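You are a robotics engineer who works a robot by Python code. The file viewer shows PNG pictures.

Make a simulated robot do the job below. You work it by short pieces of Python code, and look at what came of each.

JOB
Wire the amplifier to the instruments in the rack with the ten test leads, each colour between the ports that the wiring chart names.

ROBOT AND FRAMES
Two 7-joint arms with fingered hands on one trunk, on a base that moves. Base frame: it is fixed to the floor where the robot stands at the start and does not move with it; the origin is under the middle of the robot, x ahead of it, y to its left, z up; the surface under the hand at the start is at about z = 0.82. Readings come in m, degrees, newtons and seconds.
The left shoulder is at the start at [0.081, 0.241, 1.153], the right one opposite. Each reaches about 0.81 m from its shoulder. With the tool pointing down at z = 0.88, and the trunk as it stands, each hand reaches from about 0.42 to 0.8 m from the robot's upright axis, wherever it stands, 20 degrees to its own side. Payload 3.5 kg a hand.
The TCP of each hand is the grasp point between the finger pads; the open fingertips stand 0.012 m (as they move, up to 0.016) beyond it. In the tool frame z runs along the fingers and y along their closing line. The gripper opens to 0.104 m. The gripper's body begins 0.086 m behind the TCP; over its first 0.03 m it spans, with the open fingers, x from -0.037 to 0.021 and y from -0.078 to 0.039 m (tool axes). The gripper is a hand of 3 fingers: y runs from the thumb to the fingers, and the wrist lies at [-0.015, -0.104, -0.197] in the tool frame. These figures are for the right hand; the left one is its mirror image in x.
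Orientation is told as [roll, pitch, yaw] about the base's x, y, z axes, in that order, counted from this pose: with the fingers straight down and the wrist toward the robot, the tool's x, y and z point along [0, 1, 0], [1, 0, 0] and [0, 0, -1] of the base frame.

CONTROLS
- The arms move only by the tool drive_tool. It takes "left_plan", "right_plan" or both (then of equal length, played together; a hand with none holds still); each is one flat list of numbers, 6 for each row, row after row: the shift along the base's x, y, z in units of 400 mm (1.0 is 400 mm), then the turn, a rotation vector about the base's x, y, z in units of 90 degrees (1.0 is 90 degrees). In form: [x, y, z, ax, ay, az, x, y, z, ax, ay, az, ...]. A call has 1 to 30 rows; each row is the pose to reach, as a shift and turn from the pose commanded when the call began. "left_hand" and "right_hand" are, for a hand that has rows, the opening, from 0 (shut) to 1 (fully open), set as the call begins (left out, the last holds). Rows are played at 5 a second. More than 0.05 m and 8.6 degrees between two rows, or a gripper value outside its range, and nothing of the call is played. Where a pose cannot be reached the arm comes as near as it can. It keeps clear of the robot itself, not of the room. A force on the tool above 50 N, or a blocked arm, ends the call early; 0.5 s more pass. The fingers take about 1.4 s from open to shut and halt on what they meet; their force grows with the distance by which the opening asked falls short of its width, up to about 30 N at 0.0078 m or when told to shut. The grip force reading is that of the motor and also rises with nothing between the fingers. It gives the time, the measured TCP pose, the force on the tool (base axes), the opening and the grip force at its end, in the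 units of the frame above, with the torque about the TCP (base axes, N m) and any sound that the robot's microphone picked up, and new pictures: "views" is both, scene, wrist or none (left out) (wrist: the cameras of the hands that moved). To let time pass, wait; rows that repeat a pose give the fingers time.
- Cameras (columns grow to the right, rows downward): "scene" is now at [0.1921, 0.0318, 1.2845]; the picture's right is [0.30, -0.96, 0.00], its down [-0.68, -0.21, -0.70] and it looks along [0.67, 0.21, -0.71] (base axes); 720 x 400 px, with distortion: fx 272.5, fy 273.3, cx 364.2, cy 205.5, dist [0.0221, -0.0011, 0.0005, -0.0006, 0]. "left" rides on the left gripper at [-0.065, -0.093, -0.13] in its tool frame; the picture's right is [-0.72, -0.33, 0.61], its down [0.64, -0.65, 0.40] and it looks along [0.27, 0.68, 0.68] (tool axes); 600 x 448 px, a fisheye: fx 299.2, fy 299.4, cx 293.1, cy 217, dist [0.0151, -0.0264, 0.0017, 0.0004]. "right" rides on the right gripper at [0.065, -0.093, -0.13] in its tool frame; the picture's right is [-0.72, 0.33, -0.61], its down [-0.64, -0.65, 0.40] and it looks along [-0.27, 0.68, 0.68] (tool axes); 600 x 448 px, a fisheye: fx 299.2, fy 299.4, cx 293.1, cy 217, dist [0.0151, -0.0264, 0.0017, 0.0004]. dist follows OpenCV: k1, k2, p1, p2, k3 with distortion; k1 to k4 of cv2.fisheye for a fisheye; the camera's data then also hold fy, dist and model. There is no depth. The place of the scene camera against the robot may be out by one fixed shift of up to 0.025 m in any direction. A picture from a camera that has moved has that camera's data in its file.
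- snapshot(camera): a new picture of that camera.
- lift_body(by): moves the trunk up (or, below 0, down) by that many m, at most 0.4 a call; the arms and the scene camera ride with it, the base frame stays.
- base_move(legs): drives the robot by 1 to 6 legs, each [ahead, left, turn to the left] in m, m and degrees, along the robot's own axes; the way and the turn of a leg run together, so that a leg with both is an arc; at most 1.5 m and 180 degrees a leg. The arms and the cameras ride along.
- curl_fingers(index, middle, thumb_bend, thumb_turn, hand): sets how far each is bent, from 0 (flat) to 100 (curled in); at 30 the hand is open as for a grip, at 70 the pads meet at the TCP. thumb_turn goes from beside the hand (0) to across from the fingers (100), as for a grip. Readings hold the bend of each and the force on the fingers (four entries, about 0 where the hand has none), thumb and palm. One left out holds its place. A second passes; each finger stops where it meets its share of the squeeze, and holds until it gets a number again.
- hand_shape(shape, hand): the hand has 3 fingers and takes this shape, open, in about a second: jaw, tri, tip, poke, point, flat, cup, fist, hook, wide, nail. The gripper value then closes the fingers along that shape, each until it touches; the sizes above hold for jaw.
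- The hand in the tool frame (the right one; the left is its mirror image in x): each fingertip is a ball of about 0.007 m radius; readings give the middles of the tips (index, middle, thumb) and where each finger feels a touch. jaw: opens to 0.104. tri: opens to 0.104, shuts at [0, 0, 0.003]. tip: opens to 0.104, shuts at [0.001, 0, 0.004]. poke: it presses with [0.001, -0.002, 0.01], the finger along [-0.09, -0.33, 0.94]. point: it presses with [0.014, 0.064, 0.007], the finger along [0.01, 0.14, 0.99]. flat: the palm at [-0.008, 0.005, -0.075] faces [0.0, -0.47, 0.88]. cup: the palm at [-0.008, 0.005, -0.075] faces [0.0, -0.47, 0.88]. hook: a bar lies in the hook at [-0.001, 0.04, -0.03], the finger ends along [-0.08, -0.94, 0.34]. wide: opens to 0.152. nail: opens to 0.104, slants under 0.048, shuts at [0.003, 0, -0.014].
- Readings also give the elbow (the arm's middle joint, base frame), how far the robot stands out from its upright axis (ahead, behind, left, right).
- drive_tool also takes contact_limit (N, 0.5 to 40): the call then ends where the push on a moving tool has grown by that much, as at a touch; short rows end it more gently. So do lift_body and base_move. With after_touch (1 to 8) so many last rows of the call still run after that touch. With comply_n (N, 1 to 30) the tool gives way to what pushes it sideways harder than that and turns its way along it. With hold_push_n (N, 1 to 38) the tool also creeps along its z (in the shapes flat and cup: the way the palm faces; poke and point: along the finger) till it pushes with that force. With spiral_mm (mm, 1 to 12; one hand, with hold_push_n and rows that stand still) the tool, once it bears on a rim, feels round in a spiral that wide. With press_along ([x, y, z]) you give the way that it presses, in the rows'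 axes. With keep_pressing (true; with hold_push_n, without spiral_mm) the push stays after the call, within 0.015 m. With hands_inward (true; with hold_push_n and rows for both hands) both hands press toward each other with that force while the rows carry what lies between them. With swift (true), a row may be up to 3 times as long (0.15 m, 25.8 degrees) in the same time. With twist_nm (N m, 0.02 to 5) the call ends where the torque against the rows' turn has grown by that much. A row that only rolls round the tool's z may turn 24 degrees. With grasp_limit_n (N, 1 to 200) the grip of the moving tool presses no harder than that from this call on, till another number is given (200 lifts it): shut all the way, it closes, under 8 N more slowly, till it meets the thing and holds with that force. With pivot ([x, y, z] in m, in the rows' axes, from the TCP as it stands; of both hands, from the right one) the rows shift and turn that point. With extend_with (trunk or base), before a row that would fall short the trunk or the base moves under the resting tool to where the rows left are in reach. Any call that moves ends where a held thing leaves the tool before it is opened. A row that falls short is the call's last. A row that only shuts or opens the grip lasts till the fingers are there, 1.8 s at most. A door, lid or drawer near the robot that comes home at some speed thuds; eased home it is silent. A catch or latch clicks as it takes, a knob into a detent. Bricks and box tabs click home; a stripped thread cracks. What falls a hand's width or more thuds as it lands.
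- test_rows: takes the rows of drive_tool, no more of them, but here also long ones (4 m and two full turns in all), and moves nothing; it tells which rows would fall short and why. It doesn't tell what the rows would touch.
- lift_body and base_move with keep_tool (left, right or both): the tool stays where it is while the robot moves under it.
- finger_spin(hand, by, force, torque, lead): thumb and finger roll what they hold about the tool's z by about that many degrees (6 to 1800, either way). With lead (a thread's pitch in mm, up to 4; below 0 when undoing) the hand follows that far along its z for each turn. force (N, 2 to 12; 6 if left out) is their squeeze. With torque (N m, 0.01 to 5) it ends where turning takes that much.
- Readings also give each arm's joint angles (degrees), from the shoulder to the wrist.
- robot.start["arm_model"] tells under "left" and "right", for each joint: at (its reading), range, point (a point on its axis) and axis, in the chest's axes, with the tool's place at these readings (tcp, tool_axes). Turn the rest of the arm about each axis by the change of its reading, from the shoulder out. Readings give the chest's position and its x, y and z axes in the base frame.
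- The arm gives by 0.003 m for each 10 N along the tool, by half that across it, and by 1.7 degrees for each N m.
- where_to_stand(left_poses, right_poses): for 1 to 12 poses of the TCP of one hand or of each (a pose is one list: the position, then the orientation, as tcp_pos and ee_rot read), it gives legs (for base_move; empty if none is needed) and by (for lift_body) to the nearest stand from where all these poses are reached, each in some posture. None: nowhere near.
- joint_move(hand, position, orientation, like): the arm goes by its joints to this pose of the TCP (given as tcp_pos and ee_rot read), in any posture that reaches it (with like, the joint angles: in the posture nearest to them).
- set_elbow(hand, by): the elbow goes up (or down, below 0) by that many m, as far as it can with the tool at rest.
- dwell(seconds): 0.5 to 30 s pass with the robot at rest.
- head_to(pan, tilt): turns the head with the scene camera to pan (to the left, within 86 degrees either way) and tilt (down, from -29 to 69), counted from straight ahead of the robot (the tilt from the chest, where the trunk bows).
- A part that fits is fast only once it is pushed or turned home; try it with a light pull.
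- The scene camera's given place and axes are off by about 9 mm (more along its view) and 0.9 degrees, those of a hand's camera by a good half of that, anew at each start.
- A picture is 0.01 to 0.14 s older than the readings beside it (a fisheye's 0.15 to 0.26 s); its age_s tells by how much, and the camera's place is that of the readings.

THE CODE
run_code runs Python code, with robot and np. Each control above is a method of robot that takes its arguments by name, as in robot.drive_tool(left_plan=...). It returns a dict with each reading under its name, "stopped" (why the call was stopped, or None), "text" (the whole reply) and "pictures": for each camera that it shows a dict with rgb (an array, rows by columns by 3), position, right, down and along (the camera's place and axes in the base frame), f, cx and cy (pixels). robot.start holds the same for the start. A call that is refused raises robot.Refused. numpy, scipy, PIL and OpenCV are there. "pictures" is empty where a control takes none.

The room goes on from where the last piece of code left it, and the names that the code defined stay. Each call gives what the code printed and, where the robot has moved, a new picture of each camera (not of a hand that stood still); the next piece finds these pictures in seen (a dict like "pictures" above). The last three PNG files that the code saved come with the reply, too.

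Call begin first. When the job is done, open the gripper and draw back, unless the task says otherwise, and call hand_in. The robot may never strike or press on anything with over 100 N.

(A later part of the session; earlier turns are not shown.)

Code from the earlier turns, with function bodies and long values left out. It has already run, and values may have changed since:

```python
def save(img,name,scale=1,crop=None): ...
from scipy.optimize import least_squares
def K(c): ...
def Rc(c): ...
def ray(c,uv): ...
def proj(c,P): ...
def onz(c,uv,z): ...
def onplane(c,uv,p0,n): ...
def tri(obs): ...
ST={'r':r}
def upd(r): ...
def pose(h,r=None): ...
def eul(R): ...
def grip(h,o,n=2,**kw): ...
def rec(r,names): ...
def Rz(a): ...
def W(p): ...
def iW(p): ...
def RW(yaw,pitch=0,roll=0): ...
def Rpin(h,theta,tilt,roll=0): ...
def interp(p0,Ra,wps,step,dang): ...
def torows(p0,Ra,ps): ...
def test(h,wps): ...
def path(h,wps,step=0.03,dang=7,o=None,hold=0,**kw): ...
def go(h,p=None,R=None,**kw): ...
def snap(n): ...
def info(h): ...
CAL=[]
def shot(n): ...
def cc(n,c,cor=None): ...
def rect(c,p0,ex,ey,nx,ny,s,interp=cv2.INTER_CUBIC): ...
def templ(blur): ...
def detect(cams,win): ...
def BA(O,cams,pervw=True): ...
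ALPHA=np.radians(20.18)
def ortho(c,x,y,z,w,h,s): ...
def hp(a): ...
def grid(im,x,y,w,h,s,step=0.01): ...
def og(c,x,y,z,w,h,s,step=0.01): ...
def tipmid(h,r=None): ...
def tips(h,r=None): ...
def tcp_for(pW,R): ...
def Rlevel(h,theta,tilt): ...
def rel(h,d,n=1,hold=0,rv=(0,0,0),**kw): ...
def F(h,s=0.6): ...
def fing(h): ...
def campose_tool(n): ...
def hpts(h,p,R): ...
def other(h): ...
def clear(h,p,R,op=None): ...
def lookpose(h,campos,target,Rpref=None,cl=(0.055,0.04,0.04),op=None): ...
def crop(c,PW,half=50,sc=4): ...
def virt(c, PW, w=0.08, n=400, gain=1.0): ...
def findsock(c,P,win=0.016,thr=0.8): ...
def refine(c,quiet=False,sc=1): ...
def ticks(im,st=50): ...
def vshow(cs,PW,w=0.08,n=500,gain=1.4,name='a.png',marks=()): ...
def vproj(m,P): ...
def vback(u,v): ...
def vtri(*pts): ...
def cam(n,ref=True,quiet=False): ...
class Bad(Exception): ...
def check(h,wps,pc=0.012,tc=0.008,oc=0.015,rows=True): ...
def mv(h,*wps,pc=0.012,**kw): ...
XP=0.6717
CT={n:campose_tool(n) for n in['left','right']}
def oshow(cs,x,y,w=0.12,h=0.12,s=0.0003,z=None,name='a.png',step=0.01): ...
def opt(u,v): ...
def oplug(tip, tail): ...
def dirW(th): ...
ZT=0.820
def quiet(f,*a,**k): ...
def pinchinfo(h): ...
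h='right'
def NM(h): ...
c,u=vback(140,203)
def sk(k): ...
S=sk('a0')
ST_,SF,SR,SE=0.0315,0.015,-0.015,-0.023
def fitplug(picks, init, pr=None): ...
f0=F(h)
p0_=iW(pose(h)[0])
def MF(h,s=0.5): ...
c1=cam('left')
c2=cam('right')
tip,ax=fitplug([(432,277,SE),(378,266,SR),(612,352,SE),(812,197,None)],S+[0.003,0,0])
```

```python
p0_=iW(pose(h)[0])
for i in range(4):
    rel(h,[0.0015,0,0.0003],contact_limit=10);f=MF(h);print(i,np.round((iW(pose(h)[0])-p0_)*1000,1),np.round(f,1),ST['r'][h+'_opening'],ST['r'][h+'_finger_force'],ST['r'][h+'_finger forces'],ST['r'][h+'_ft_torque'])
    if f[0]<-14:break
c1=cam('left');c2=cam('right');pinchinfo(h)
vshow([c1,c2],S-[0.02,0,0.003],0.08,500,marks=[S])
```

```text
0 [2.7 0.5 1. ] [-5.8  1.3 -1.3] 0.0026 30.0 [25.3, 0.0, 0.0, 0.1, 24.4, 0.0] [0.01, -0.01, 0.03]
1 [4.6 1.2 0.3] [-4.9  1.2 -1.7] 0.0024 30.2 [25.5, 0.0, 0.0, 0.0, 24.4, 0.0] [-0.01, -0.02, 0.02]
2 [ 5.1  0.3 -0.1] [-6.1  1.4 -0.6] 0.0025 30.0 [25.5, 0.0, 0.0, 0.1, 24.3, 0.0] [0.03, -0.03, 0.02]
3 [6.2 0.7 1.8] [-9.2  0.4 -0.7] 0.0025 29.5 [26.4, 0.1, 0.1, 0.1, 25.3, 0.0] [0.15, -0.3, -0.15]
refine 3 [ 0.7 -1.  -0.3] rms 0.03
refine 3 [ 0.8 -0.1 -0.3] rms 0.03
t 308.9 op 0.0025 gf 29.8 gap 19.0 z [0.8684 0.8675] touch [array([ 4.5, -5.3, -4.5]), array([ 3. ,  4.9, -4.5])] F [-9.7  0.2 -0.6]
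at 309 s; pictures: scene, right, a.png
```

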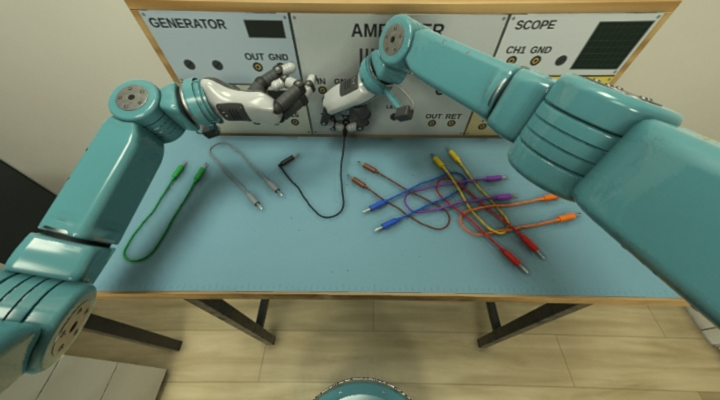

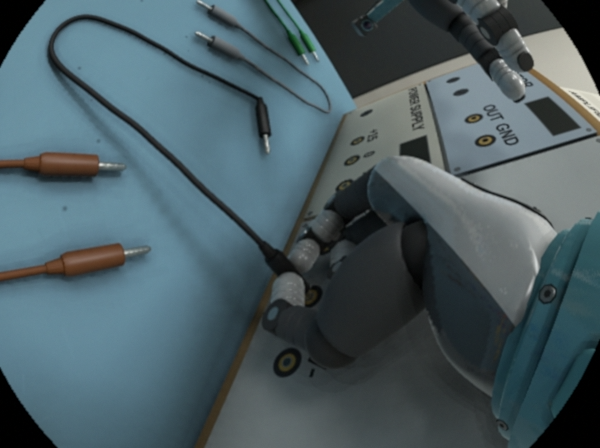

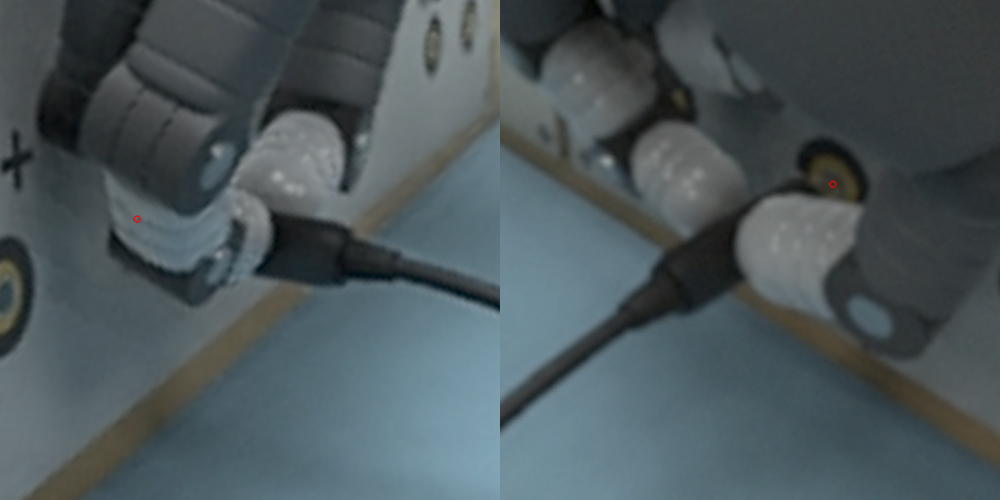

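```python
tip,ax=fitplug([(397,266,SE),(345,256,SR),(622,322,SE),(675,280,SR)],S+[0.01,0,0])
rel(h,[-0.002,0,0]);grip(h,0.17,n=3)
R=Rpin(h,0,22,1.5)
g=np.array([tip[0]-ST_-0.009,S[1],S[2]+0.003])
go(h,W(g)-R@NM(h),R,step=0.005,dang=3);c0=cam('left')
grip(h,0,n=5,grasp_limit_n=30);pinchinfo(h);info(h)
p0_=iW(pose(h)[0])
for i in range(7):
    quiet(rel,h,[0.002,0,0],contact_limit=10);f=MF(h);print(i,np.round((iW(pose(h)[0])-p0_)*1000,1),np.round(f,1),ST['r'][h+'_opening'],ST['r'][h+'_finger_force'],ST['r'][h+'_ft_torque'],[k for k in ST['r'] if 'sound' in k or 'heard' in k])
    if f[0]<-13:break
c1=cam('left');c2=cam('right');pinchinfo(h)
vshow([c0,c1,c2],S-[0.02,0,0.003],0.08,500,marks=[S])
```

```text
tip [0.6814 0.0461 0.8668] yaw 2.1 pitch 6.3 res [ 0.1 -0.1 -0.   0.1  0.5 -0.  -0.6  0. ]
refine 4 [ 0.7 -0.5 -0. ] rms 0.02
t 314.3 op 0.0037 gf 13.7 gap 20.3 z [0.8632 0.865 ] touch [array([ 3.1, -5.1, -1.9]), array([ 4.2,  4.4, -4.2])] F [0.9 0.5 0.4]
right W [0.6487 0.044  0.8531] eul [-21.3  -1.5  89.8] F [0.9 0.5 0.4] op 0.0037 gf 13.7 q [82.6, 8.3, -79.8, 53.6, 89.6, -45.6, -58.4]
0 [-0.5  0.4  0.5] [-3.2  1.2  0.2] 0.0042 29.9 [-0.04, 0.0, -0.03] []
1 [0.3 1.4 1.1] [-7.3  0.4  0.3] 0.0035 29.7 [0.0, -0.01, 0.02] []
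2 [ 2.   2.5 -0.9] [-8.7  0.8 -0.1] 0.0033 29.7 [0.01, -0.03, 0.01] []
3 [3.3 2.6 0.4] [-10.1   0.9   0.2] 0.0032 30.3 [-0.02, -0.02, 0.01] []
4 [7.1 2.  0.5] [-9.   0.2  0.1] 0.003 29.8 [0.06, -0.05, -0.01] []
5 [7.4 1.4 0.7] [-8.4  1.6 -0.2] 0.0029 30.3 [-0.01, -0.03, -0.01] []
6 [8.3 0.6 0.8] [-11.    0.6  -0.2] 0.0029 29.7 [0.0, -0.05, 0.0] []
refine 3 [ 0.  -0.3  0.7] rms 0.03
refine 3 [ 0.8 -0.9  0. ] rms 0.05
t 323.7 op 0.0029 gf 30.2 gap 17.9 z [0.866  0.8674] touch [array([ 3.7, -2.9, -2.3]), array([ 2.9,  4.8, -4.4])] F [-11.5   1.2   0.3]
at 324 s; pictures: scene, right, a.png
```

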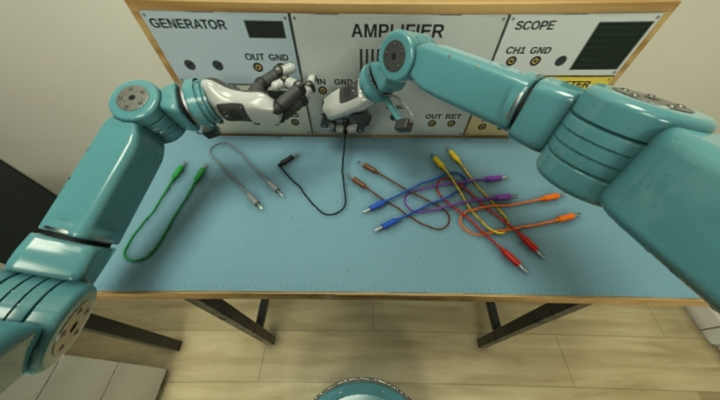

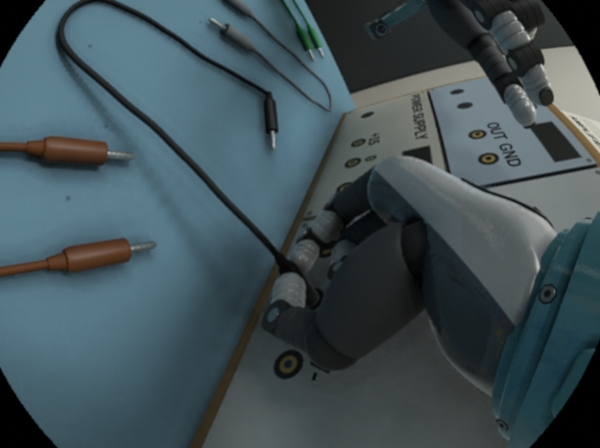

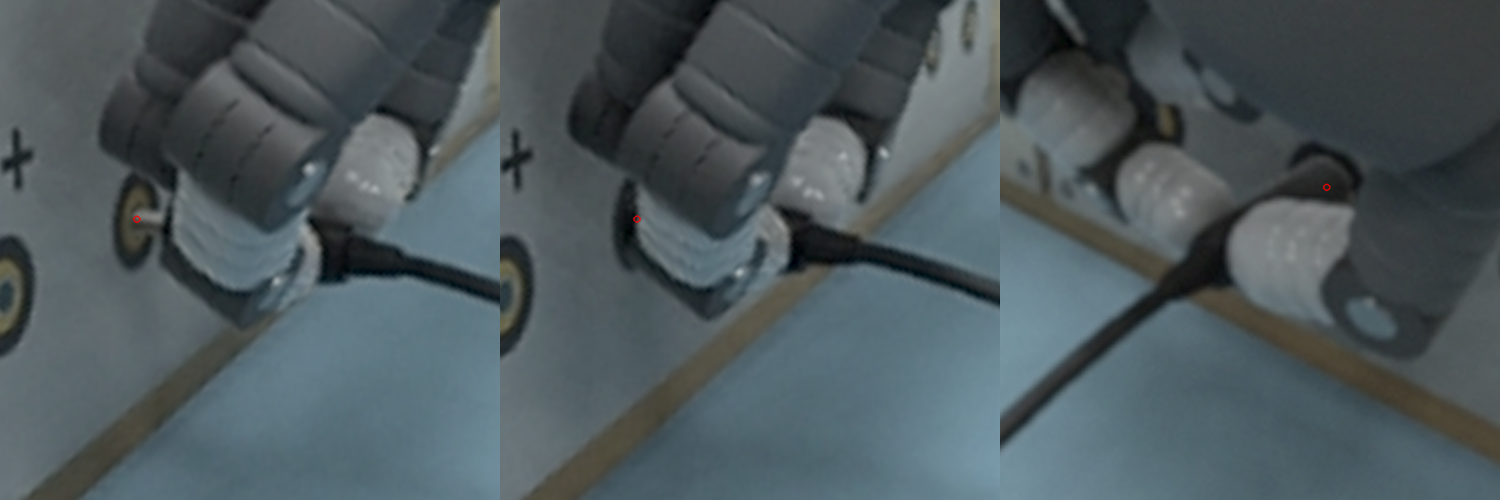

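```python
tip,ax=fitplug([(857,248,SE),(1168,291,SE),(1300,183,None)],S+[0.016,0,0])
for i in range(2):
    quiet(rel,h,[0.0015,0,0],contact_limit=10);f=MF(h);print(i,np.round((iW(pose(h)[0])-p0_)*1000,1),np.round(f,1),ST['r'][h+'_opening'],ST['r'][h+'_ft_torque'])
rel(h,[-0.003,0,0]);grip(h,0.22,n=3)
rel(h,[-0.01,0,0.02],n=2);rel(h,[-0.04,0,0.03],n=2)
c1=cam('left');c2=cam('right')
vshow([c1,c2],S-[0.02,0,0.003],0.08,500,marks=[S])
```

```text
tip [0.6875 0.0462 0.8675] yaw 3.7 pitch 5.3 res [-0.2 -0.   0.2 -0.   0. ]
0 [8.4 0.6 0.8] [-15.1   0.3   0. ] 0.0032 [0.02, -0.06, -0.01]
1 [10.4  3.2 -1.3] [-17.6  -0.3   0.1] 0.0039 [0.04, -0.08, 0.09]
refine 4 [ 0.3 -0.7  0.9] rms 0.02
refine 1 [0.4 0.1 0. ] rms 0.01
at 332 s; pictures: scene, right, a.png
```

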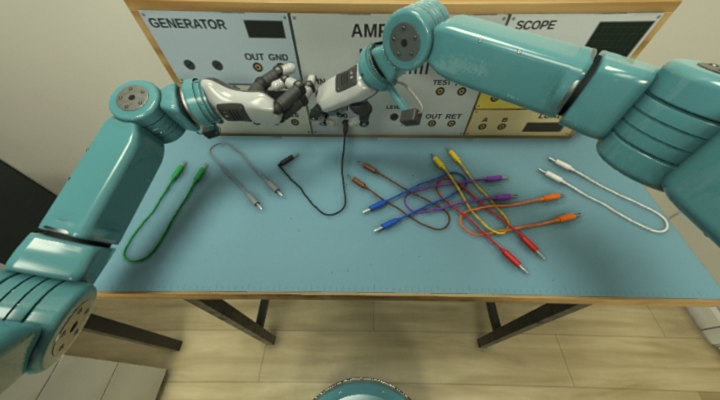

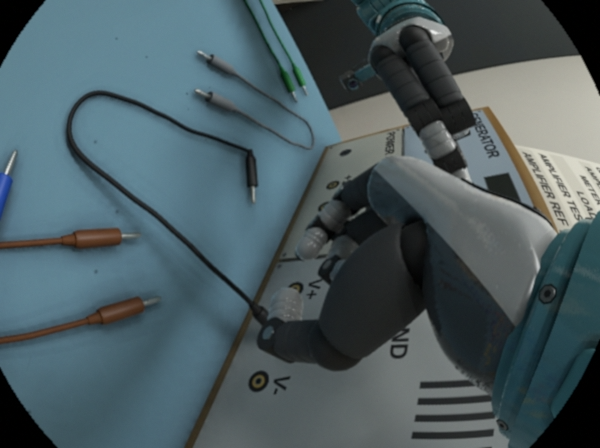

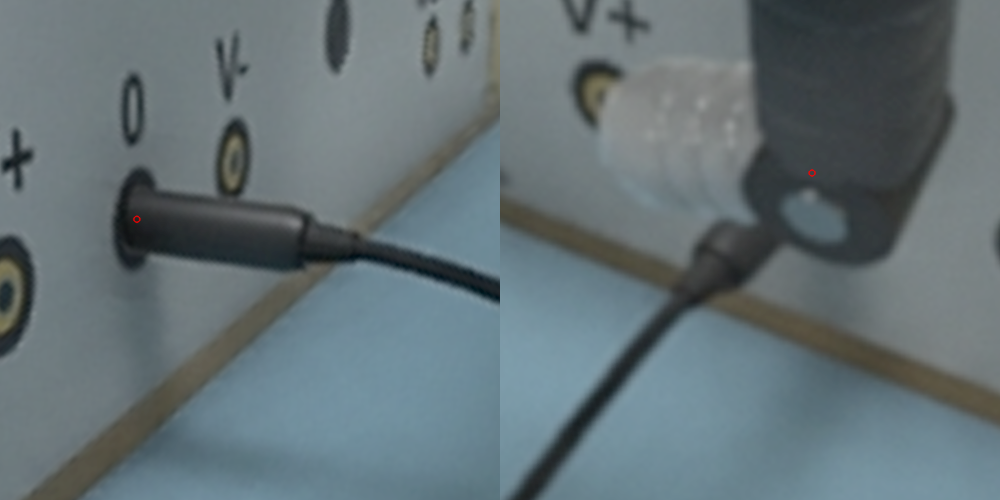

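```python
c0=dict(CAL[11][1]);c0['position']=CT['right'][0];c0['right'],c0['down'],c0['along']=CT['right'][1].T
for nm,uv in dict(thumbDIP=(272,318),thumbOuter=(270,336),indexDIP=(303,238)).items(): print(nm,onplane(c0,uv,[0.0115,0,0],np.array([1.,0,0])))
def park(h,**k):
    sg=1 if h=='left' else -1;p=iW(pose(h)[0]);by=iW(np.r_[ST['r']['robot x, y, heading'][:2],0])[1]
    tgt=(W([0.5,by+0.3*sg,1.03]),Rpin(h,30*sg,30))
    wp=[(W([min(p[0],0.56),p[1],max(p[2],0.93)]),None)] if (p[0]>0.56 or p[2]<0.93) else []
    return mv(h,*wp,tgt,**k)
park('left')
def plist(p,R): return [float(x) for x in np.r_[p,eul(R)]]
def ppose(h,g,th,tilt,z=None,roll=1.5):
    R=Rpin(h,th,tilt,roll);g=np.array(g,float)
    if z is not None: g=np.r_[g[:2],z]
    return W(g)-R@NM(h),R
def inspose(h,k,back=0.025,tilt=15,roll=1.5): return ppose(h,sk(k)+[-back,0,0.003],0,tilt,roll=roll)
for hh in('right','left'):
    w=robot.where_to_stand(**{hh+'_poses':[plist(*ppose(hh,[0.57,0.14,0.828],-45,15)),plist(*inspose(hh,'p0'))]});print(hh,w['text'])
mv('right',ppose('right',[0.565,0.145,0.88],-45,15));c=cam('right');oshow([c],0.57,0.14)
```

```text
thumbDIP [ 0.0115 -0.038  -0.026 ]
thumbOuter [ 0.0115 -0.0478 -0.0309]
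indexDIP [ 0.0115  0.014  -0.0224]
clearance left [ 0.0679  0.0712 -0.0005]
Traceback (most recent call last):
  File "code38", line 9, in <module>
    park('left')
    ~~~~^^^^^^^^
  File "code38", line 8, in park
    return mv(h,*wp,tgt,**k)
  File "code21", line 17, in mv
    if not check(h,wps,pc): raise Bad('not moved')
                            ^^^^^^^^^^^^^^^^^^^^^^
Bad: not moved
at 332 s; pictures: scene
```

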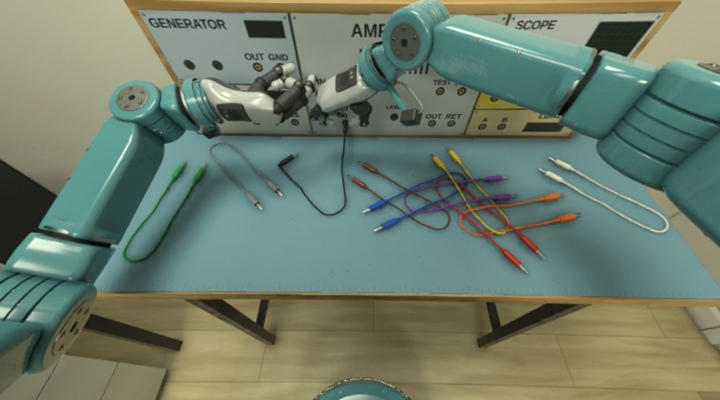

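```python
def park(h,**k):
    sg=1 if h=='left' else -1;p=iW(pose(h)[0]);by=iW(np.r_[ST['r']['robot x, y, heading'][:2],0])[1]
    tgt=(W([0.5,by+0.33*sg,1.03]),Rpin(h,30*sg,30))
    if clear(h,*pose(h))[2]<0.035: rel(h,[-0.005,0.05*sg,0.005],n=2);p=iW(pose(h)[0])
    wp=[(W([min(p[0],0.56),p[1]+0.03*sg,max(p[2],0.93)]),None)] if (p[0]>0.56 or p[2]<0.93) else []
    return mv(h,*wp,tgt,**k)
park('left')
def plist(p,R): return [float(x) for x in np.r_[p,eul(R)]]
def ppose(h,g,th,tilt,z=None,roll=1.5):
    R=Rpin(h,th,tilt,roll);g=np.array(g,float)
    if z is not None: g=np.r_[g[:2],z]
    return W(g)-R@NM(h),R
def inspose(h,k,back=0.025,tilt=15,roll=1.5): return ppose(h,sk(k)+[-back,0,0.003],0,tilt,roll=roll)
for hh in('right','left'):
    w=robot.where_to_stand(**{hh+'_poses':[plist(*ppose(hh,[0.57,0.14,0.828],-45,15)),plist(*inspose(hh,'p0'))]});print(hh,w['text'])
mv('right',ppose('right',[0.565,0.145,0.89],-45,15));c=cam('right');oshow([c],0.57,0.14)
```

```text
OFF left 0.0043 0.1 t: 336.3
left_tcp_pos: [0.356, 0.4742, 1.0323]
left_ee_rot: [29.9, 0.1, -39.8]
left_force: [0.5, 0.2, 0.3]
left_ft_torque: [-0.03, -0.02, -0.02]
left_opening: 0.0301
left_finger_force: 0.1
left_shape: tip
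left_bend: [57.0, 93.0, 58.0, 100.0]
left_finger forces: [0.1, 0.1, 0.0, 0.1, 0.0, 0.1]
left_fi
right legs: [[0.15, 0.075, 0.0]]
by: 0.0
left legs: [[0.075, 0.0, 0.0]]
by: -0.1
refine 3 [-0.5 -1.   0.6] rms 0.06
at 339 s; pictures: scene, right, left, a.png
```

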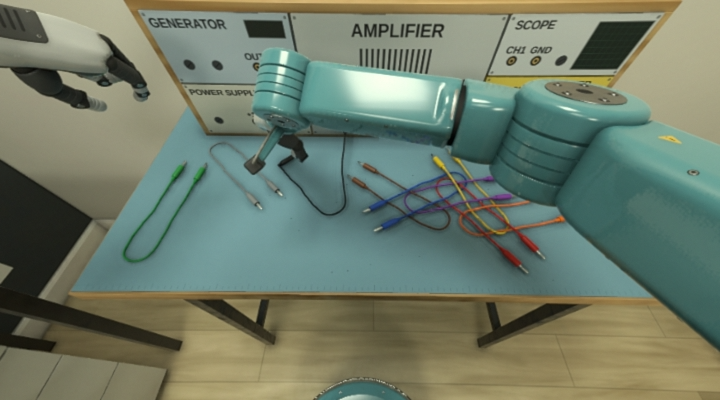

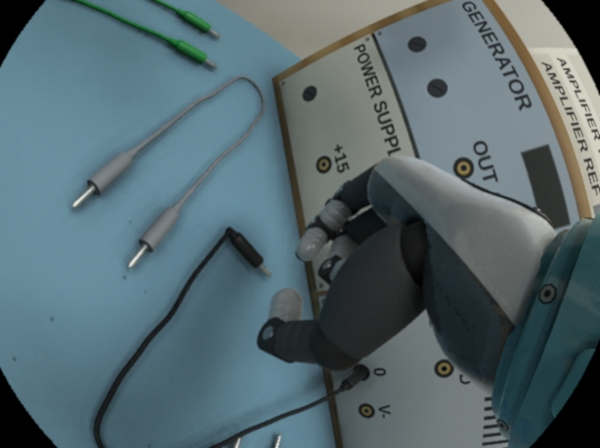

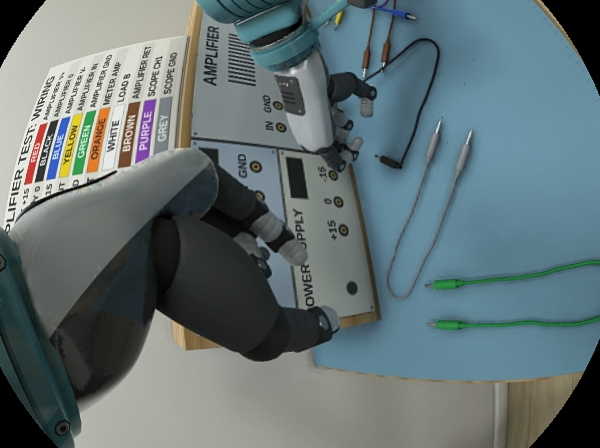

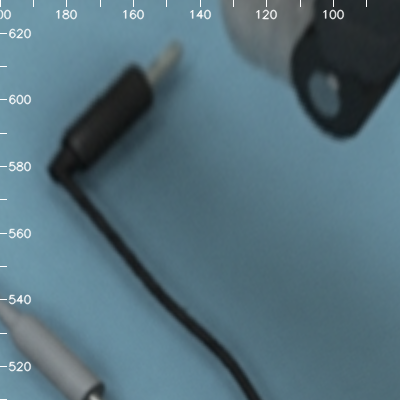

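```python
cen,th=oplug((181,40),(58,173))
cs=cc('scene',seen['scene'])
for nm,uv in dict(legL=(272,343),legR=(482,345),otherleg=(180,348),tile=(165,370),tile2=(155,398)).items(): print(nm,iW(onz(cs,uv,0)))
print('base front',iW(onz(cs,(362,379),0.2)),iW(onz(cs,(362,379),0.3)),'table edge',iW(onz(cs,(362,293),0.82)))
ims=[]
for pan in(65,-65):
    upd(robot.head_to(pan=pan,tilt=65));c=cam('scene',False);ims.append(og(c,0.2,0.5*np.sign(pan),0,1.4,1.4,0.003,0.1))
upd(robot.head_to(pan=0,tilt=52))
save(np.hstack(ims),'a.png')
```

```text
plug [0.5953 0.1664 0.8255] -42.8 len 0.0543
legL [0.3596 0.3736 0.    ]
legR [ 0.356  -0.4902  0.    ]
otherleg [0.3438 0.739  0.    ]
tile [0.2691 0.7661 0.    ]
tile2 [0.1822 0.7646 0.    ]
base front [0.2272 0.0028 0.2   ] [0.2228 0.0028 0.3   ] table edge [0.313  0.0041 0.82  ]
at 346 s; pictures: scene, a.png
```

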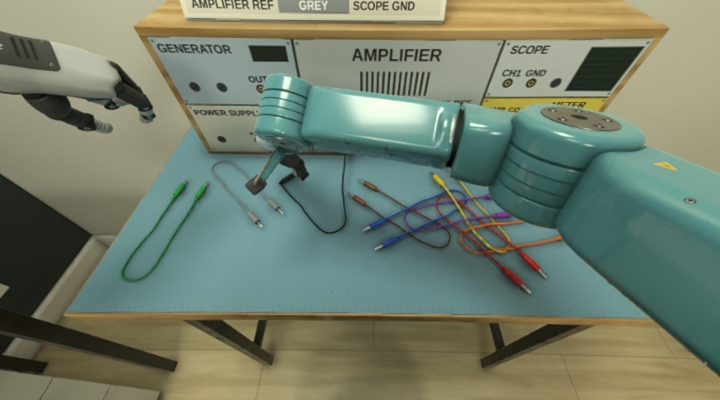

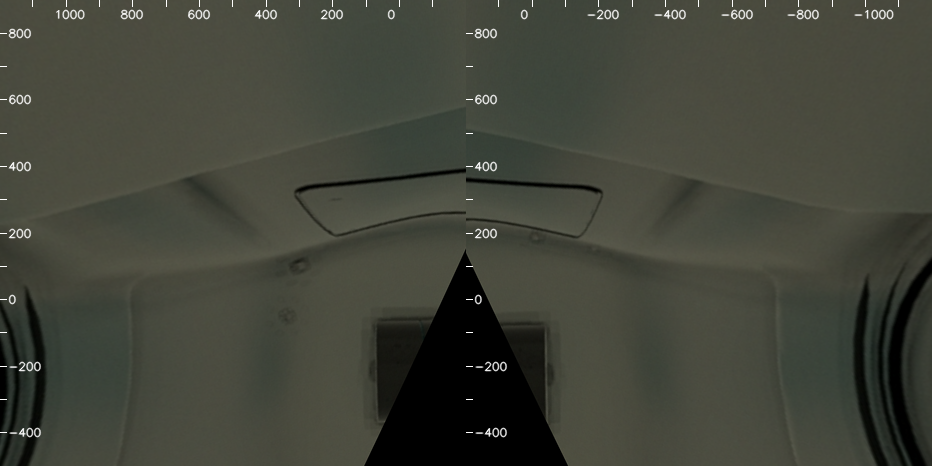

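```python
ims=[];SIDE=[]
for pan in(80,-80):
    upd(robot.head_to(pan=pan,tilt=20));c=cam('scene',False);ims.append(c['rgb']);SIDE.append(c)
upd(robot.head_to(pan=0,tilt=52))
save(np.hstack(ims),'a.png')
```

```text
at 353 s; pictures: scene, a.png
```

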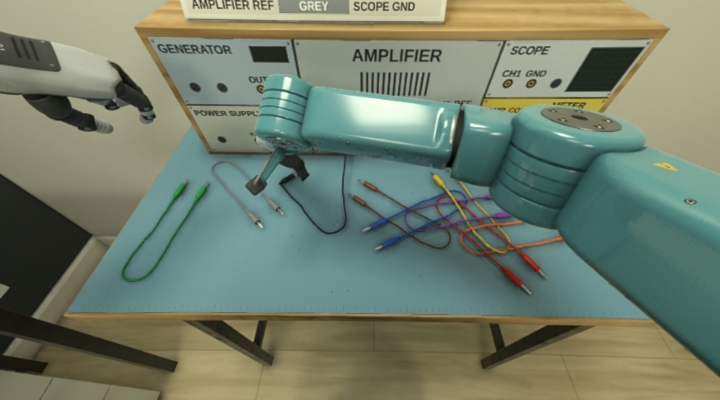

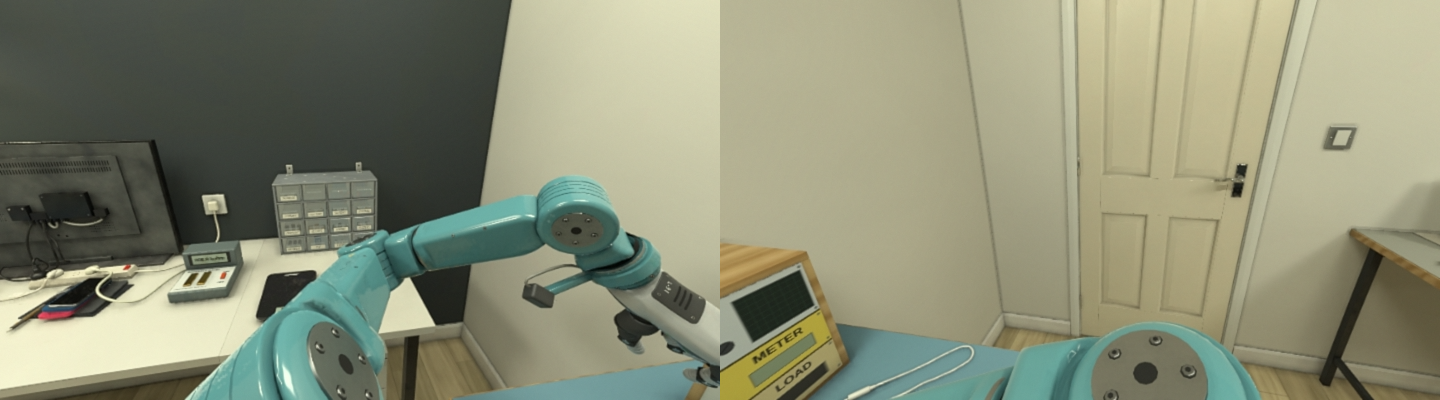

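```python
def basepos():
    b=ST['r']['robot x, y, heading'];p=iW([b[0],b[1],0]);return np.array([p[0],p[1],b[2]-np.degrees(ALPHA)])
def base_to(x,y,hd=0,keep=None):
    b=basepos();d=Rz(-np.radians(b[2]))@np.array([x-b[0],y-b[1],0])
    kw={'keep_tool':keep} if keep else {}
    upd(robot.base_move(legs=[[float(d[0]),float(d[1]),float(hd-b[2])]],**kw));print('base',basepos())
base_to(0.04,0.15,0,keep='right');info('right');info('left')
c=cam('right');c=cam('left')
def pick(h,cen,th,s=-0.008,tilt=15,lift=0.012,zs=None):
    g=cen+dirW(th)*s;zs=ZT if zs is None else zs
    grip(h,0.22,n=1)
    mv(h,ppose(h,g,th,tilt,zs+0.045),ppose(h,g,th,tilt,zs+0.019))
    upd(robot.dwell(seconds=0.5))
    r=quiet(go,h,*ppose(h,g,th,tilt,ZT+0.002),step=0.002,contact_limit=2.5)
    z=tips(h)[[0,2],2]
    if z.mean()>ZT+0.0115: pinchinfo(h);raise Bad('touched high')
    grip(h,0.22,n=3,hold_push_n=3,press_along=[0,0,-1])
    grip(h,0,n=6,grasp_limit_n=6,hold_push_n=3,press_along=[0,0,-1]);pinchinfo(h)
    r=rel(h,[0,0,lift],n=4)
    grip(h,0,n=3,grasp_limit_n=12);upd(robot.dwell(seconds=1));pinchinfo(h)
    t=np.array(ST['r'][h+'_fingertips'])
    if r['stopped'] or np.linalg.norm(t[0]-t[2])<0.017: raise Bad('not held')
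pick('right',cen,th)
c=cam('right');p,R=pose('right');vshow([c],iW(p+R@NM('right')),0.08,500)
```

```text
base [0.0443 0.1541 0.22  ]
right W [0.5705 0.1437 0.8748] eul [-15.3  -1.5  44.9] F [ 0.7 -0.2 -0.1] op 0.023 gf 0.0 q [83.7, 23.9, -87.7, 106.8, 38.6, -69.0, 39.7]
left W [0.5515 0.465  1.0317] eul [ 30.    0.1 -61.6] F [-0.1  1.  -0.1] op 0.0301 gf 0.1 q [52.9, 66.2, -21.8, 122.5, 74.8, -74.6, -28.6]
refine 3 [ 0.5 -0.4  0.6] rms 0.05
refine 7 [ 0.1  0.2 -0.1] rms 0.02
t 364.9 op 0.0061 gf 5.8 gap 22.2 z [0.8279 0.8297] touch [array([-3.9, -3.5, -3.3]), array([ 3.8,  3.8, -3.2])] F [1.4 0.7 2.4]
t 367.8 op 0.0049 gf 5.8 gap 20.1 z [0.8393 0.8383] touch [array([-1.9, -5. , -4.1]), array([ 4.2,  2.7, -1.8])] F [-0.1  0.  -0.3]
refine 2 [ 0.7 -0.7  1. ] rms 0.04
at 368 s; pictures: scene, right, left, a.png
```

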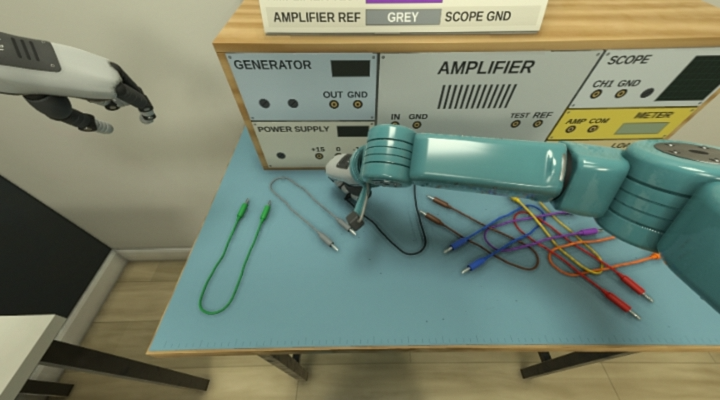

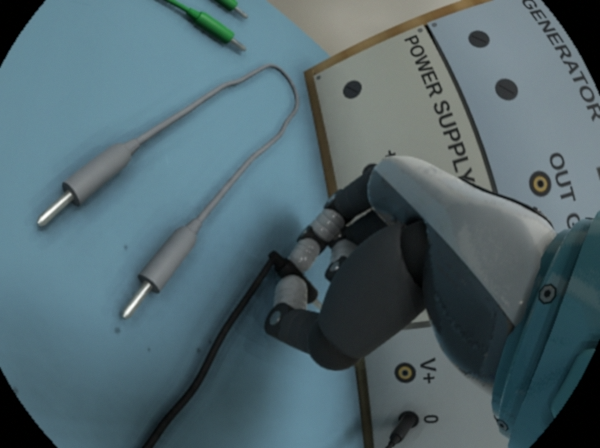

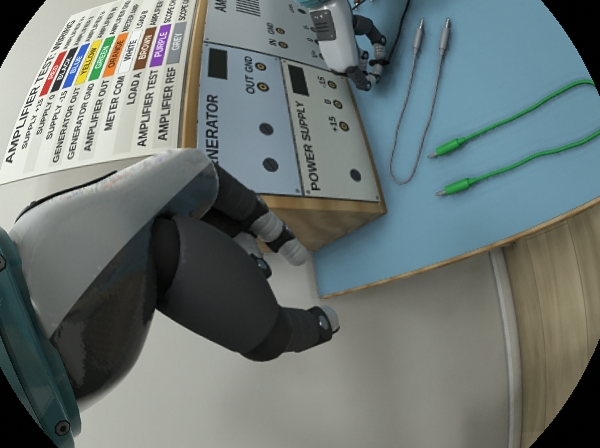

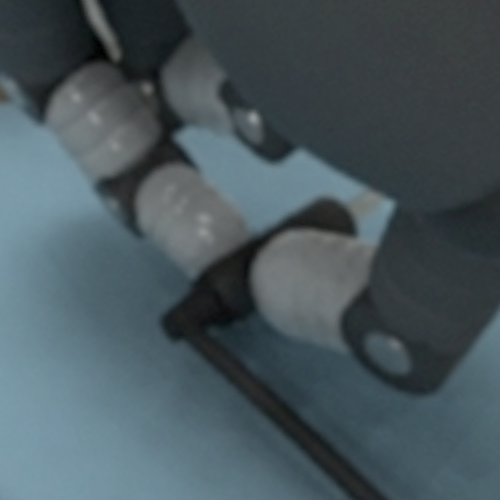

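```python
def pinch(h):
    p,R=pose(h);return iW(p+R@NM(h))
def PC(h): return NM(h)+np.array([0,0,0.005])   # plug axis point under the pinch, tool frame
def hpose(h,k,gap,tilt=15,roll=1.5,L=0.0395):
    R=Rpin(h,0,tilt,roll);ax=-R[:,0]*(1 if h=='right' else -1)
    ax=ax*np.cos(np.radians(8.5))+R[:,2]*np.sin(np.radians(8.5))
    return W(sk(k)-[gap,0,0])-ax*L-R@(PC(h)+[0,-0.001,0]),R
def observe(h,k,cx=0.585,dy=0.21,dz=0.06,move=True):
    o=other(h);S=sk(k);sg=1 if o=='left' else -1
    if move:
        p,Rl=quiet(lookpose,o,[cx,S[1]+sg*dy,S[2]+dz],S-[0.02,0,0],cl=(0.035,0.04,0.045))
        mv(o,(p,Rl))
    c1=cam(o);c2=cam(h);pinchinfo(h)
    vshow([c1,c2],S-[0.03,0,0.003],0.08,600,marks=[S])
def hover(h,k,via=(),tilt=15,roll=1.5,gap=0.011,**kw):
    mv(h,*via,hpose(h,k,0.04,tilt,roll),step=0.015,dang=5,pc=0)
    go(h,*hpose(h,k,gap,tilt,roll),step=0.005,contact_limit=4);info(h)
    observe(h,k,**kw)
hover('right','p0')
```

```text
right W [0.6282 0.1992 0.85  ] eul [-15.4  -1.4  90.2] F [ 0.  -0.8 -1.1] op 0.0049 gf 5.8 q [84.7, 13.4, -87.3, 69.9, 89.8, -45.0, -44.4]
refine 4 [-0.  -0.1 -1.4] rms 0.05
refine 1 [ 1.6 -0.5  0.2] rms 0.02
t 376.7 op 0.0049 gf 5.5 gap 20.1 z [0.8638 0.8629] touch [array([ 1.9, -5.3, -3.6]), array([ 0.8,  5.3, -1.8])] F [ 0.2 -0.9 -0.1]
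at 377 s; pictures: scene, right, left, a.png
```

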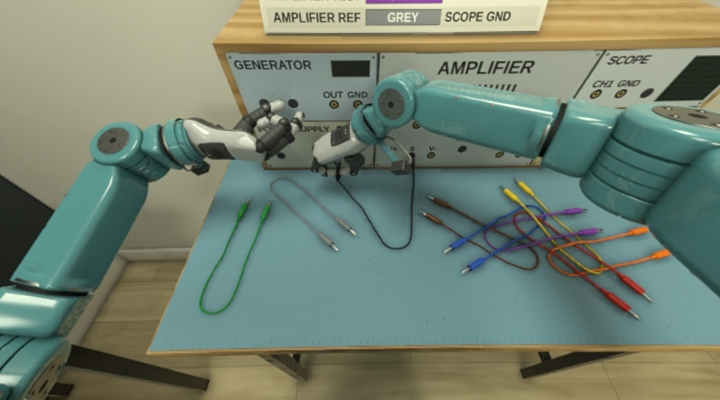

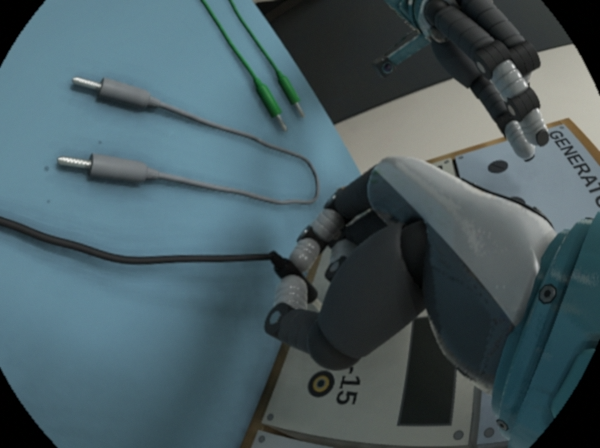

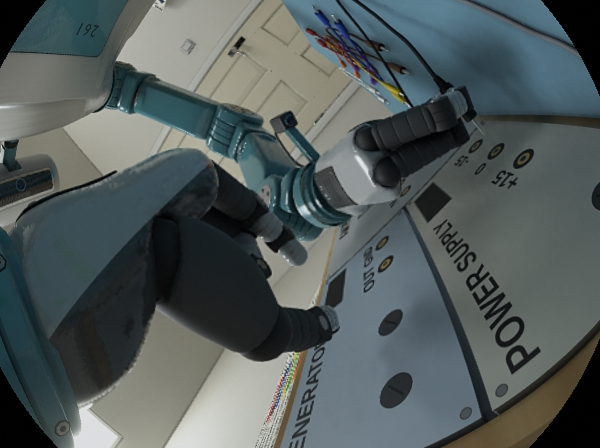

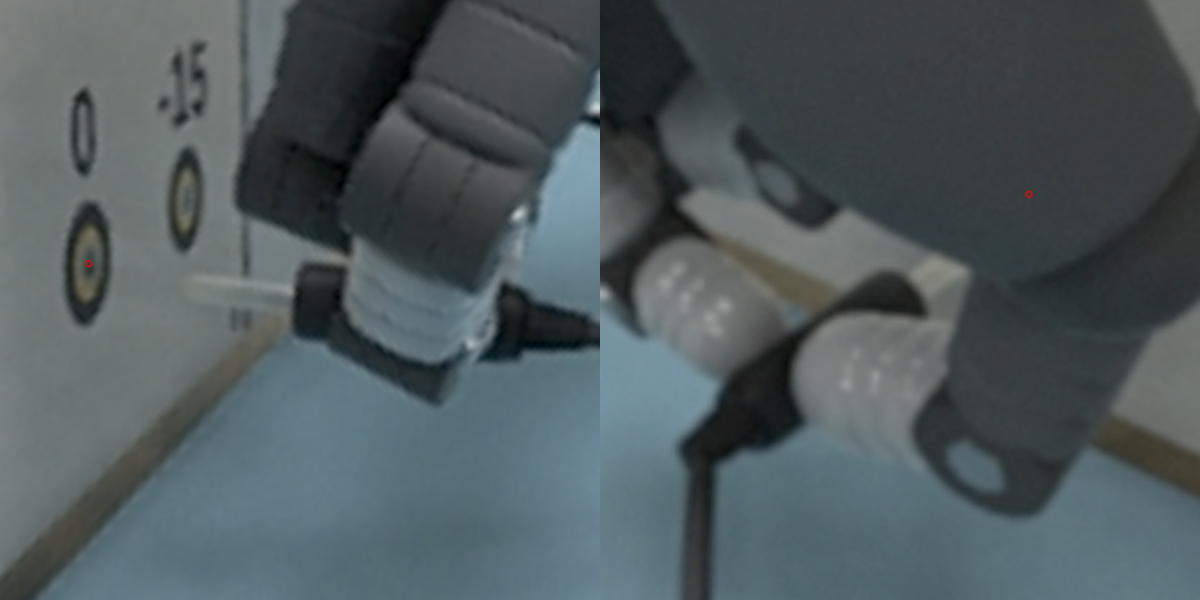

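```python
def relp(h,d,rv,n=1,**kw):
    p,R=pose(h);return rel(h,d,n=n,rv=rv,pivot=[float(x) for x in R@PC(h)],**kw)
def feed(h,k,tip,ax):
    S=sk(k);d=S-tip;print('offset mm',np.round(d*1000,1))
    yaw=np.degrees(np.arctan2(ax[1],ax[0]))
    if abs(yaw)>3:
        rel(h,[0,0,0],rv=[0,0,-yaw],n=2,pivot=[float(x) for x in W(tip)-pose(h)[0]])
    rel(h,[d[0]-0.003,d[1],d[2]],n=3);f0=MF(h);dep=-0.003
    for i in range(5):
        quiet(rel,h,[0.0016,0,0],contact_limit=6);dep+=0.0016;f=MF(h)-f0
        print('dep',round(dep*1000,1),np.round(f,1),end='; ')
        if f[0]<-1.8: break
    print();ST['dep']=dep;ST['f0']=f0
    if dep<0.0025: rel(h,[-0.004,0,0]);raise Bad('on the rim')
def home(h,k,dt=5,fmax=15):
    dep=ST['dep'];f0=ST['f0']
    grip(h,0,n=4,grasp_limit_n=30);x0=pinch(h)[0]
    for i in range(14):
        a=dt/5 if 1<=i<6 else 0
        quiet(relp,h,[0.002,0,0.0004 if i<5 else 0],[0,-a,0],contact_limit=12);dep+=0.002;f=MF(h)-f0;r=ST['r'];tq=np.linalg.norm(r[h+'_ft_torque'])
        print('%.0f|x%.1f F%.1f,%.1f,%.1f T%.2f'%(dep*1000,(XP-pinch(h)[0])*1000,*f,tq),end='; ')
        if f[0]<-fmax or tq>0.28 or r[h+'_finger_force']<5: break
    print();pinchinfo(h)
def letgo(h,k,o=0.17):
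    rel(h,[-0.003,0,0]);grip(h,o,n=3)
    rel(h,[-0.008,0,0.02],n=2);rel(h,[-0.035,0,0.02],n=2)
    c1=cam(other(h),quiet=True);vshow([c1],sk(k)-[0.02,0,0.003],0.08,400,marks=[sk(k)-[0.03,0,0]])
tip,ax=fitplug([(178,288,ST_),(297,300,SF),(588,333,SE),(697,450,SE),(893,292,SF),(935,262,None)],sk('p0')-[0.011,0,0])
feed('right','p0',tip,ax);home('right','p0');letgo('right','p0')
```

```text
tip [0.658  0.1993 0.8615] yaw 2.0 pitch 2.7 res [ 0.1  0.1  0.  -0.1  0.2  0.1 -0.2 -0.  -0.1  0.2 -0.1]
offset mm [13.4 -1.9  2. ]
dep -1.4 [ 0.1 -0.2 -0.1]; dep 0.2 [-0.4 -0.6 -0.2]; dep 1.8 [-2.9 -0.1 -0.1]; 
Traceback (most recent call last):
  File "code44", line 30, in <module>
    feed('right','p0',tip,ax);home('right','p0');letgo('right','p0')
    ~~~~^^^^^^^^^^^^^^^^^^^^^
  File "code44", line 15, in feed
    if dep<0.0025: rel(h,[-0.004,0,0]);raise Bad('on the rim')
                                       ^^^^^^^^^^^^^^^^^^^^^^^
Bad: on the rim
at 382 s; pictures: scene, right
```

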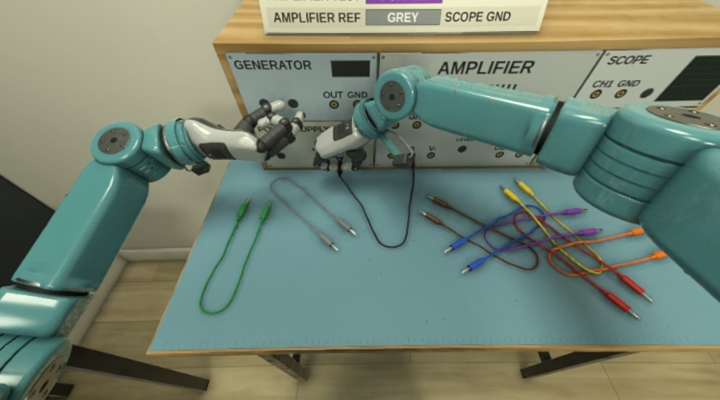

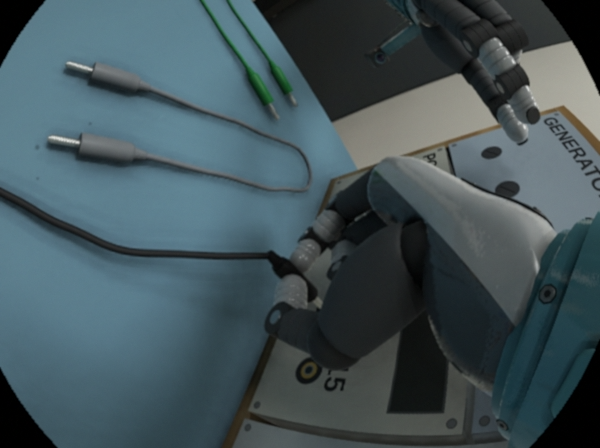

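```python
def observe(h,k,cx=0.585,dy=0.21,dz=0.06,move=True):
    o=other(h);S=sk(k);sg=1 if o=='left' else -1
    if move:
        p,Rl=quiet(lookpose,o,[cx,S[1]+sg*dy,S[2]+dz],S-[0.02,0,0],cl=(0.035,0.04,0.045))
        mv(o,(p,Rl))
    c1=cam(o);c2=cam(h);pinchinfo(h);print('pinch',pinch(h))
    vshow([c1,c2],S-[0.031,0,0.003],0.085,600,marks=[S])
observe('right','p0',move=False)
```

```text
refine 3 [-0.1 -0.1  0.7] rms 0.03
no sockets
t 383.1 op 0.0042 gf 5.3 gap 20.4 z [0.8651 0.8655] touch [array([ 2.5, -5.1, -2.8]), array([ 2.3,  4.8, -1.7])] F [-0.5  0.3 -0.8]
pinch [0.6319 0.1953 0.8657]
at 383 s; pictures: scene, a.png
```

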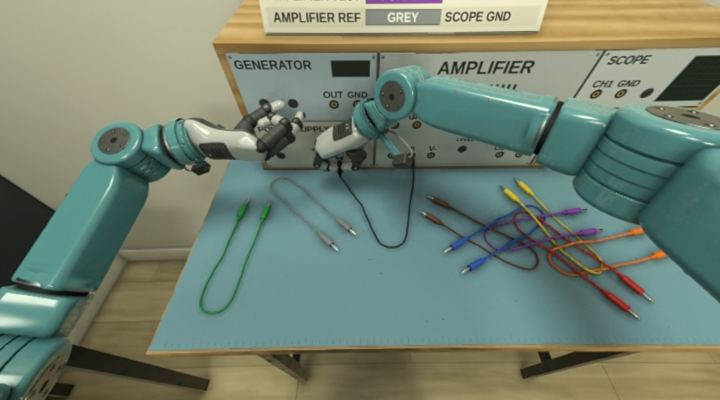

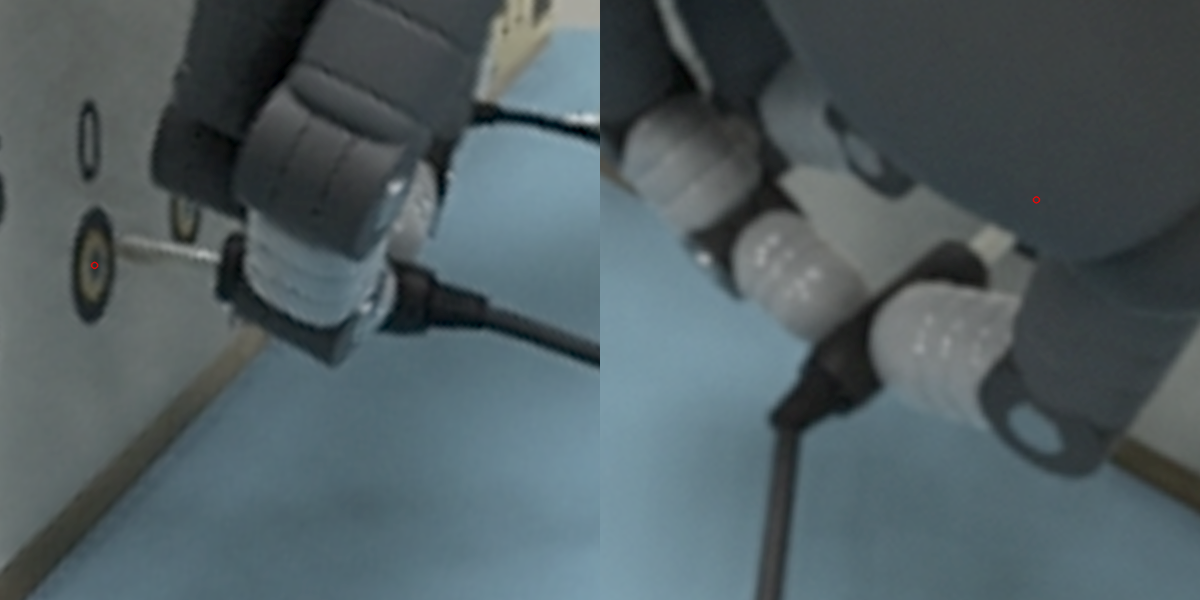

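```python
tip,ax=fitplug([(113,246,ST_),(222,265,SF),(487,315,SE),(785,420,SE),(958,262,SF),(995,238,None)],sk('p0')-[0.003,0,0])
feed('right','p0',tip,ax);home('right','p0');letgo('right','p0')
```

```text
tip [0.6682 0.1954 0.8658] yaw 3.5 pitch 7.7 res [-0.4 -0.  -0.4 -0.2 -0.1 -0.1  0.3 -0.1  0.7  0.4 -0.5]
offset mm [ 3.3  2.  -2.4]
dep -1.4 [ 0.5 -0.4 -0.2]; dep 0.2 [ 0.5 -0.5  0.2]; dep 1.8 [-0.2 -0.7 -0.3]; dep 3.4 [ 0.1 -0.3  0.1]; dep 5.0 [-2.4 -0.5 -0.1]; 
7|x31.0 F-4.3,0.7,-2.1 T0.05; 9|x31.5 F-6.8,0.5,-2.5 T0.07; 11|x29.7 F-10.4,-0.8,-3.4 T0.08; 13|x28.1 F-13.2,-0.9,-3.2 T0.07; 15|x28.0 F-13.9,0.2,-2.8 T0.10; 17|x25.8 F-15.7,1.4,-2.5 T0.10; 
t 398.9 op 0.0012 gf 30.4 gap 17.9 z [0.8621 0.861 ] touch [array([ 3.5, -3.9, -3.9]), array([ 2.7,  4.6, -3.8])] F [-16.    2.2  -2.1]
at 404 s; pictures: scene, right, a.png
```

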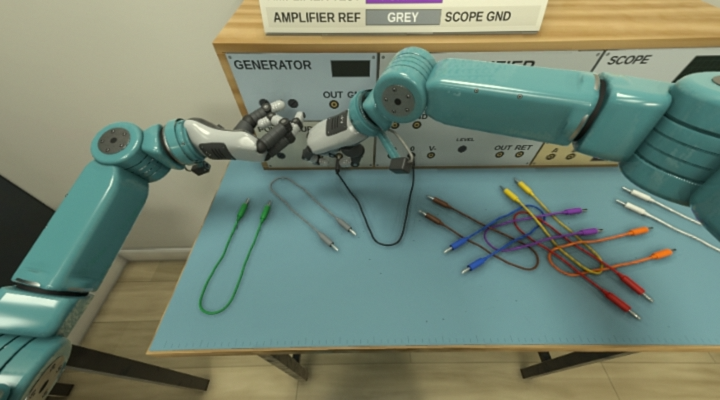

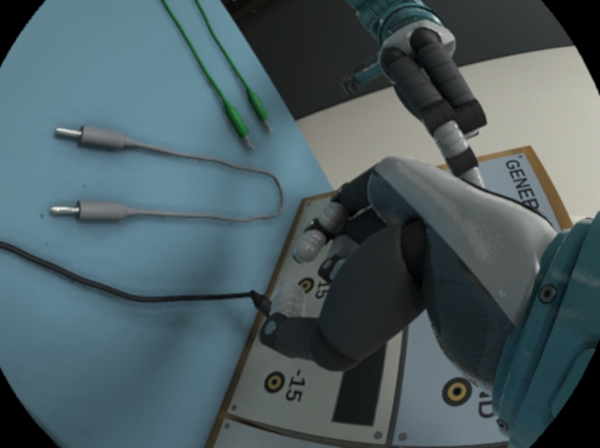

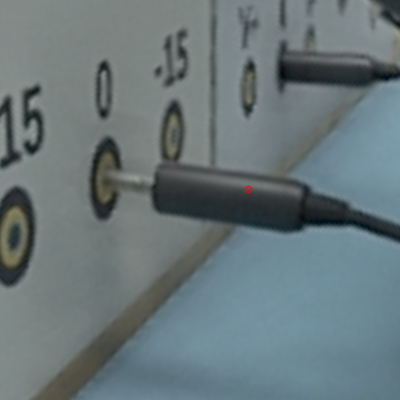

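```python
def push(h,k,fmax=15,n=14,dt=0,step=0.002):
    f0=ST['f0']
    for i in range(n):
        f=MF(h)-f0 if i==0 else f
        lat=np.clip(f[1:]*0,0,0)
        if f[0]<-3: lat=np.clip(-f[1:]/abs(f[0])*0.012,-0.001,0.001)*(abs(f[1:])>0.5)
        a=dt/5 if i<5 else 0
        relp(h,[step,lat[0],lat[1]],[0,-a,0]);f=MF(h)-f0;r=ST['r'];tq=np.linalg.norm(r[h+'_ft_torque']);pn=pinch(h)-sk(k)
        print('x%.1f y%.1f z%.1f F%.1f,%.1f,%.1f T%.2f'%(*(pn*1000),*f,tq),end=' | ')
        if f[0]<-fmax or tq>0.28 or r[h+'_finger_force']<5 or r['stopped']: break
    print();pinchinfo(h)
def regrip(h,k,depth,sag=0.0025,tilt=20,roll=1.5,dy=0):
    S=sk(k);g=S+[depth-0.0465+0.008,dy,0.004-sag]
    grip(h,0.2,n=1)
    mv(h,ppose(h,g+[-0.008,0,0.025],0,tilt,roll=roll),pc=0);go(h,*ppose(h,g,0,tilt,roll=roll),step=0.005,contact_limit=3)
    ST['f0']=MF(h);grip(h,0,n=6,grasp_limit_n=30);rel(h,[0,-dy,sag]);pinchinfo(h)
h='right'
regrip(h,'p0',0.006,0.0025);push(h,'p0');observe(h,'p0',move=False)
```

```text
clearance right [0.0182 0.0665 0.0106]
Traceback (most recent call last):
  File "code47", line 19, in <module>
    regrip(h,'p0',0.006,0.0025);push(h,'p0');observe(h,'p0',move=False)
    ~~~~~~^^^^^^^^^^^^^^^^^^^^^
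  File "code47", line 16, in regrip
    mv(h,ppose(h,g+[-0.008,0,0.025],0,tilt,roll=roll),pc=0);go(h,*ppose(h,g,0,tilt,roll=roll),step=0.005,contact_limit=3)
    ~~^^^^^^^^^^^^^^^^^^^^^^^^^^^^^^^^^^^^^^^^^^^^^^^^^^^^^
  File "code21", line 17, in mv
    if not check(h,wps,pc): raise Bad('not moved')
                            ^^^^^^^^^^^^^^^^^^^^^^
Bad: not moved
at 405 s; pictures: scene
```

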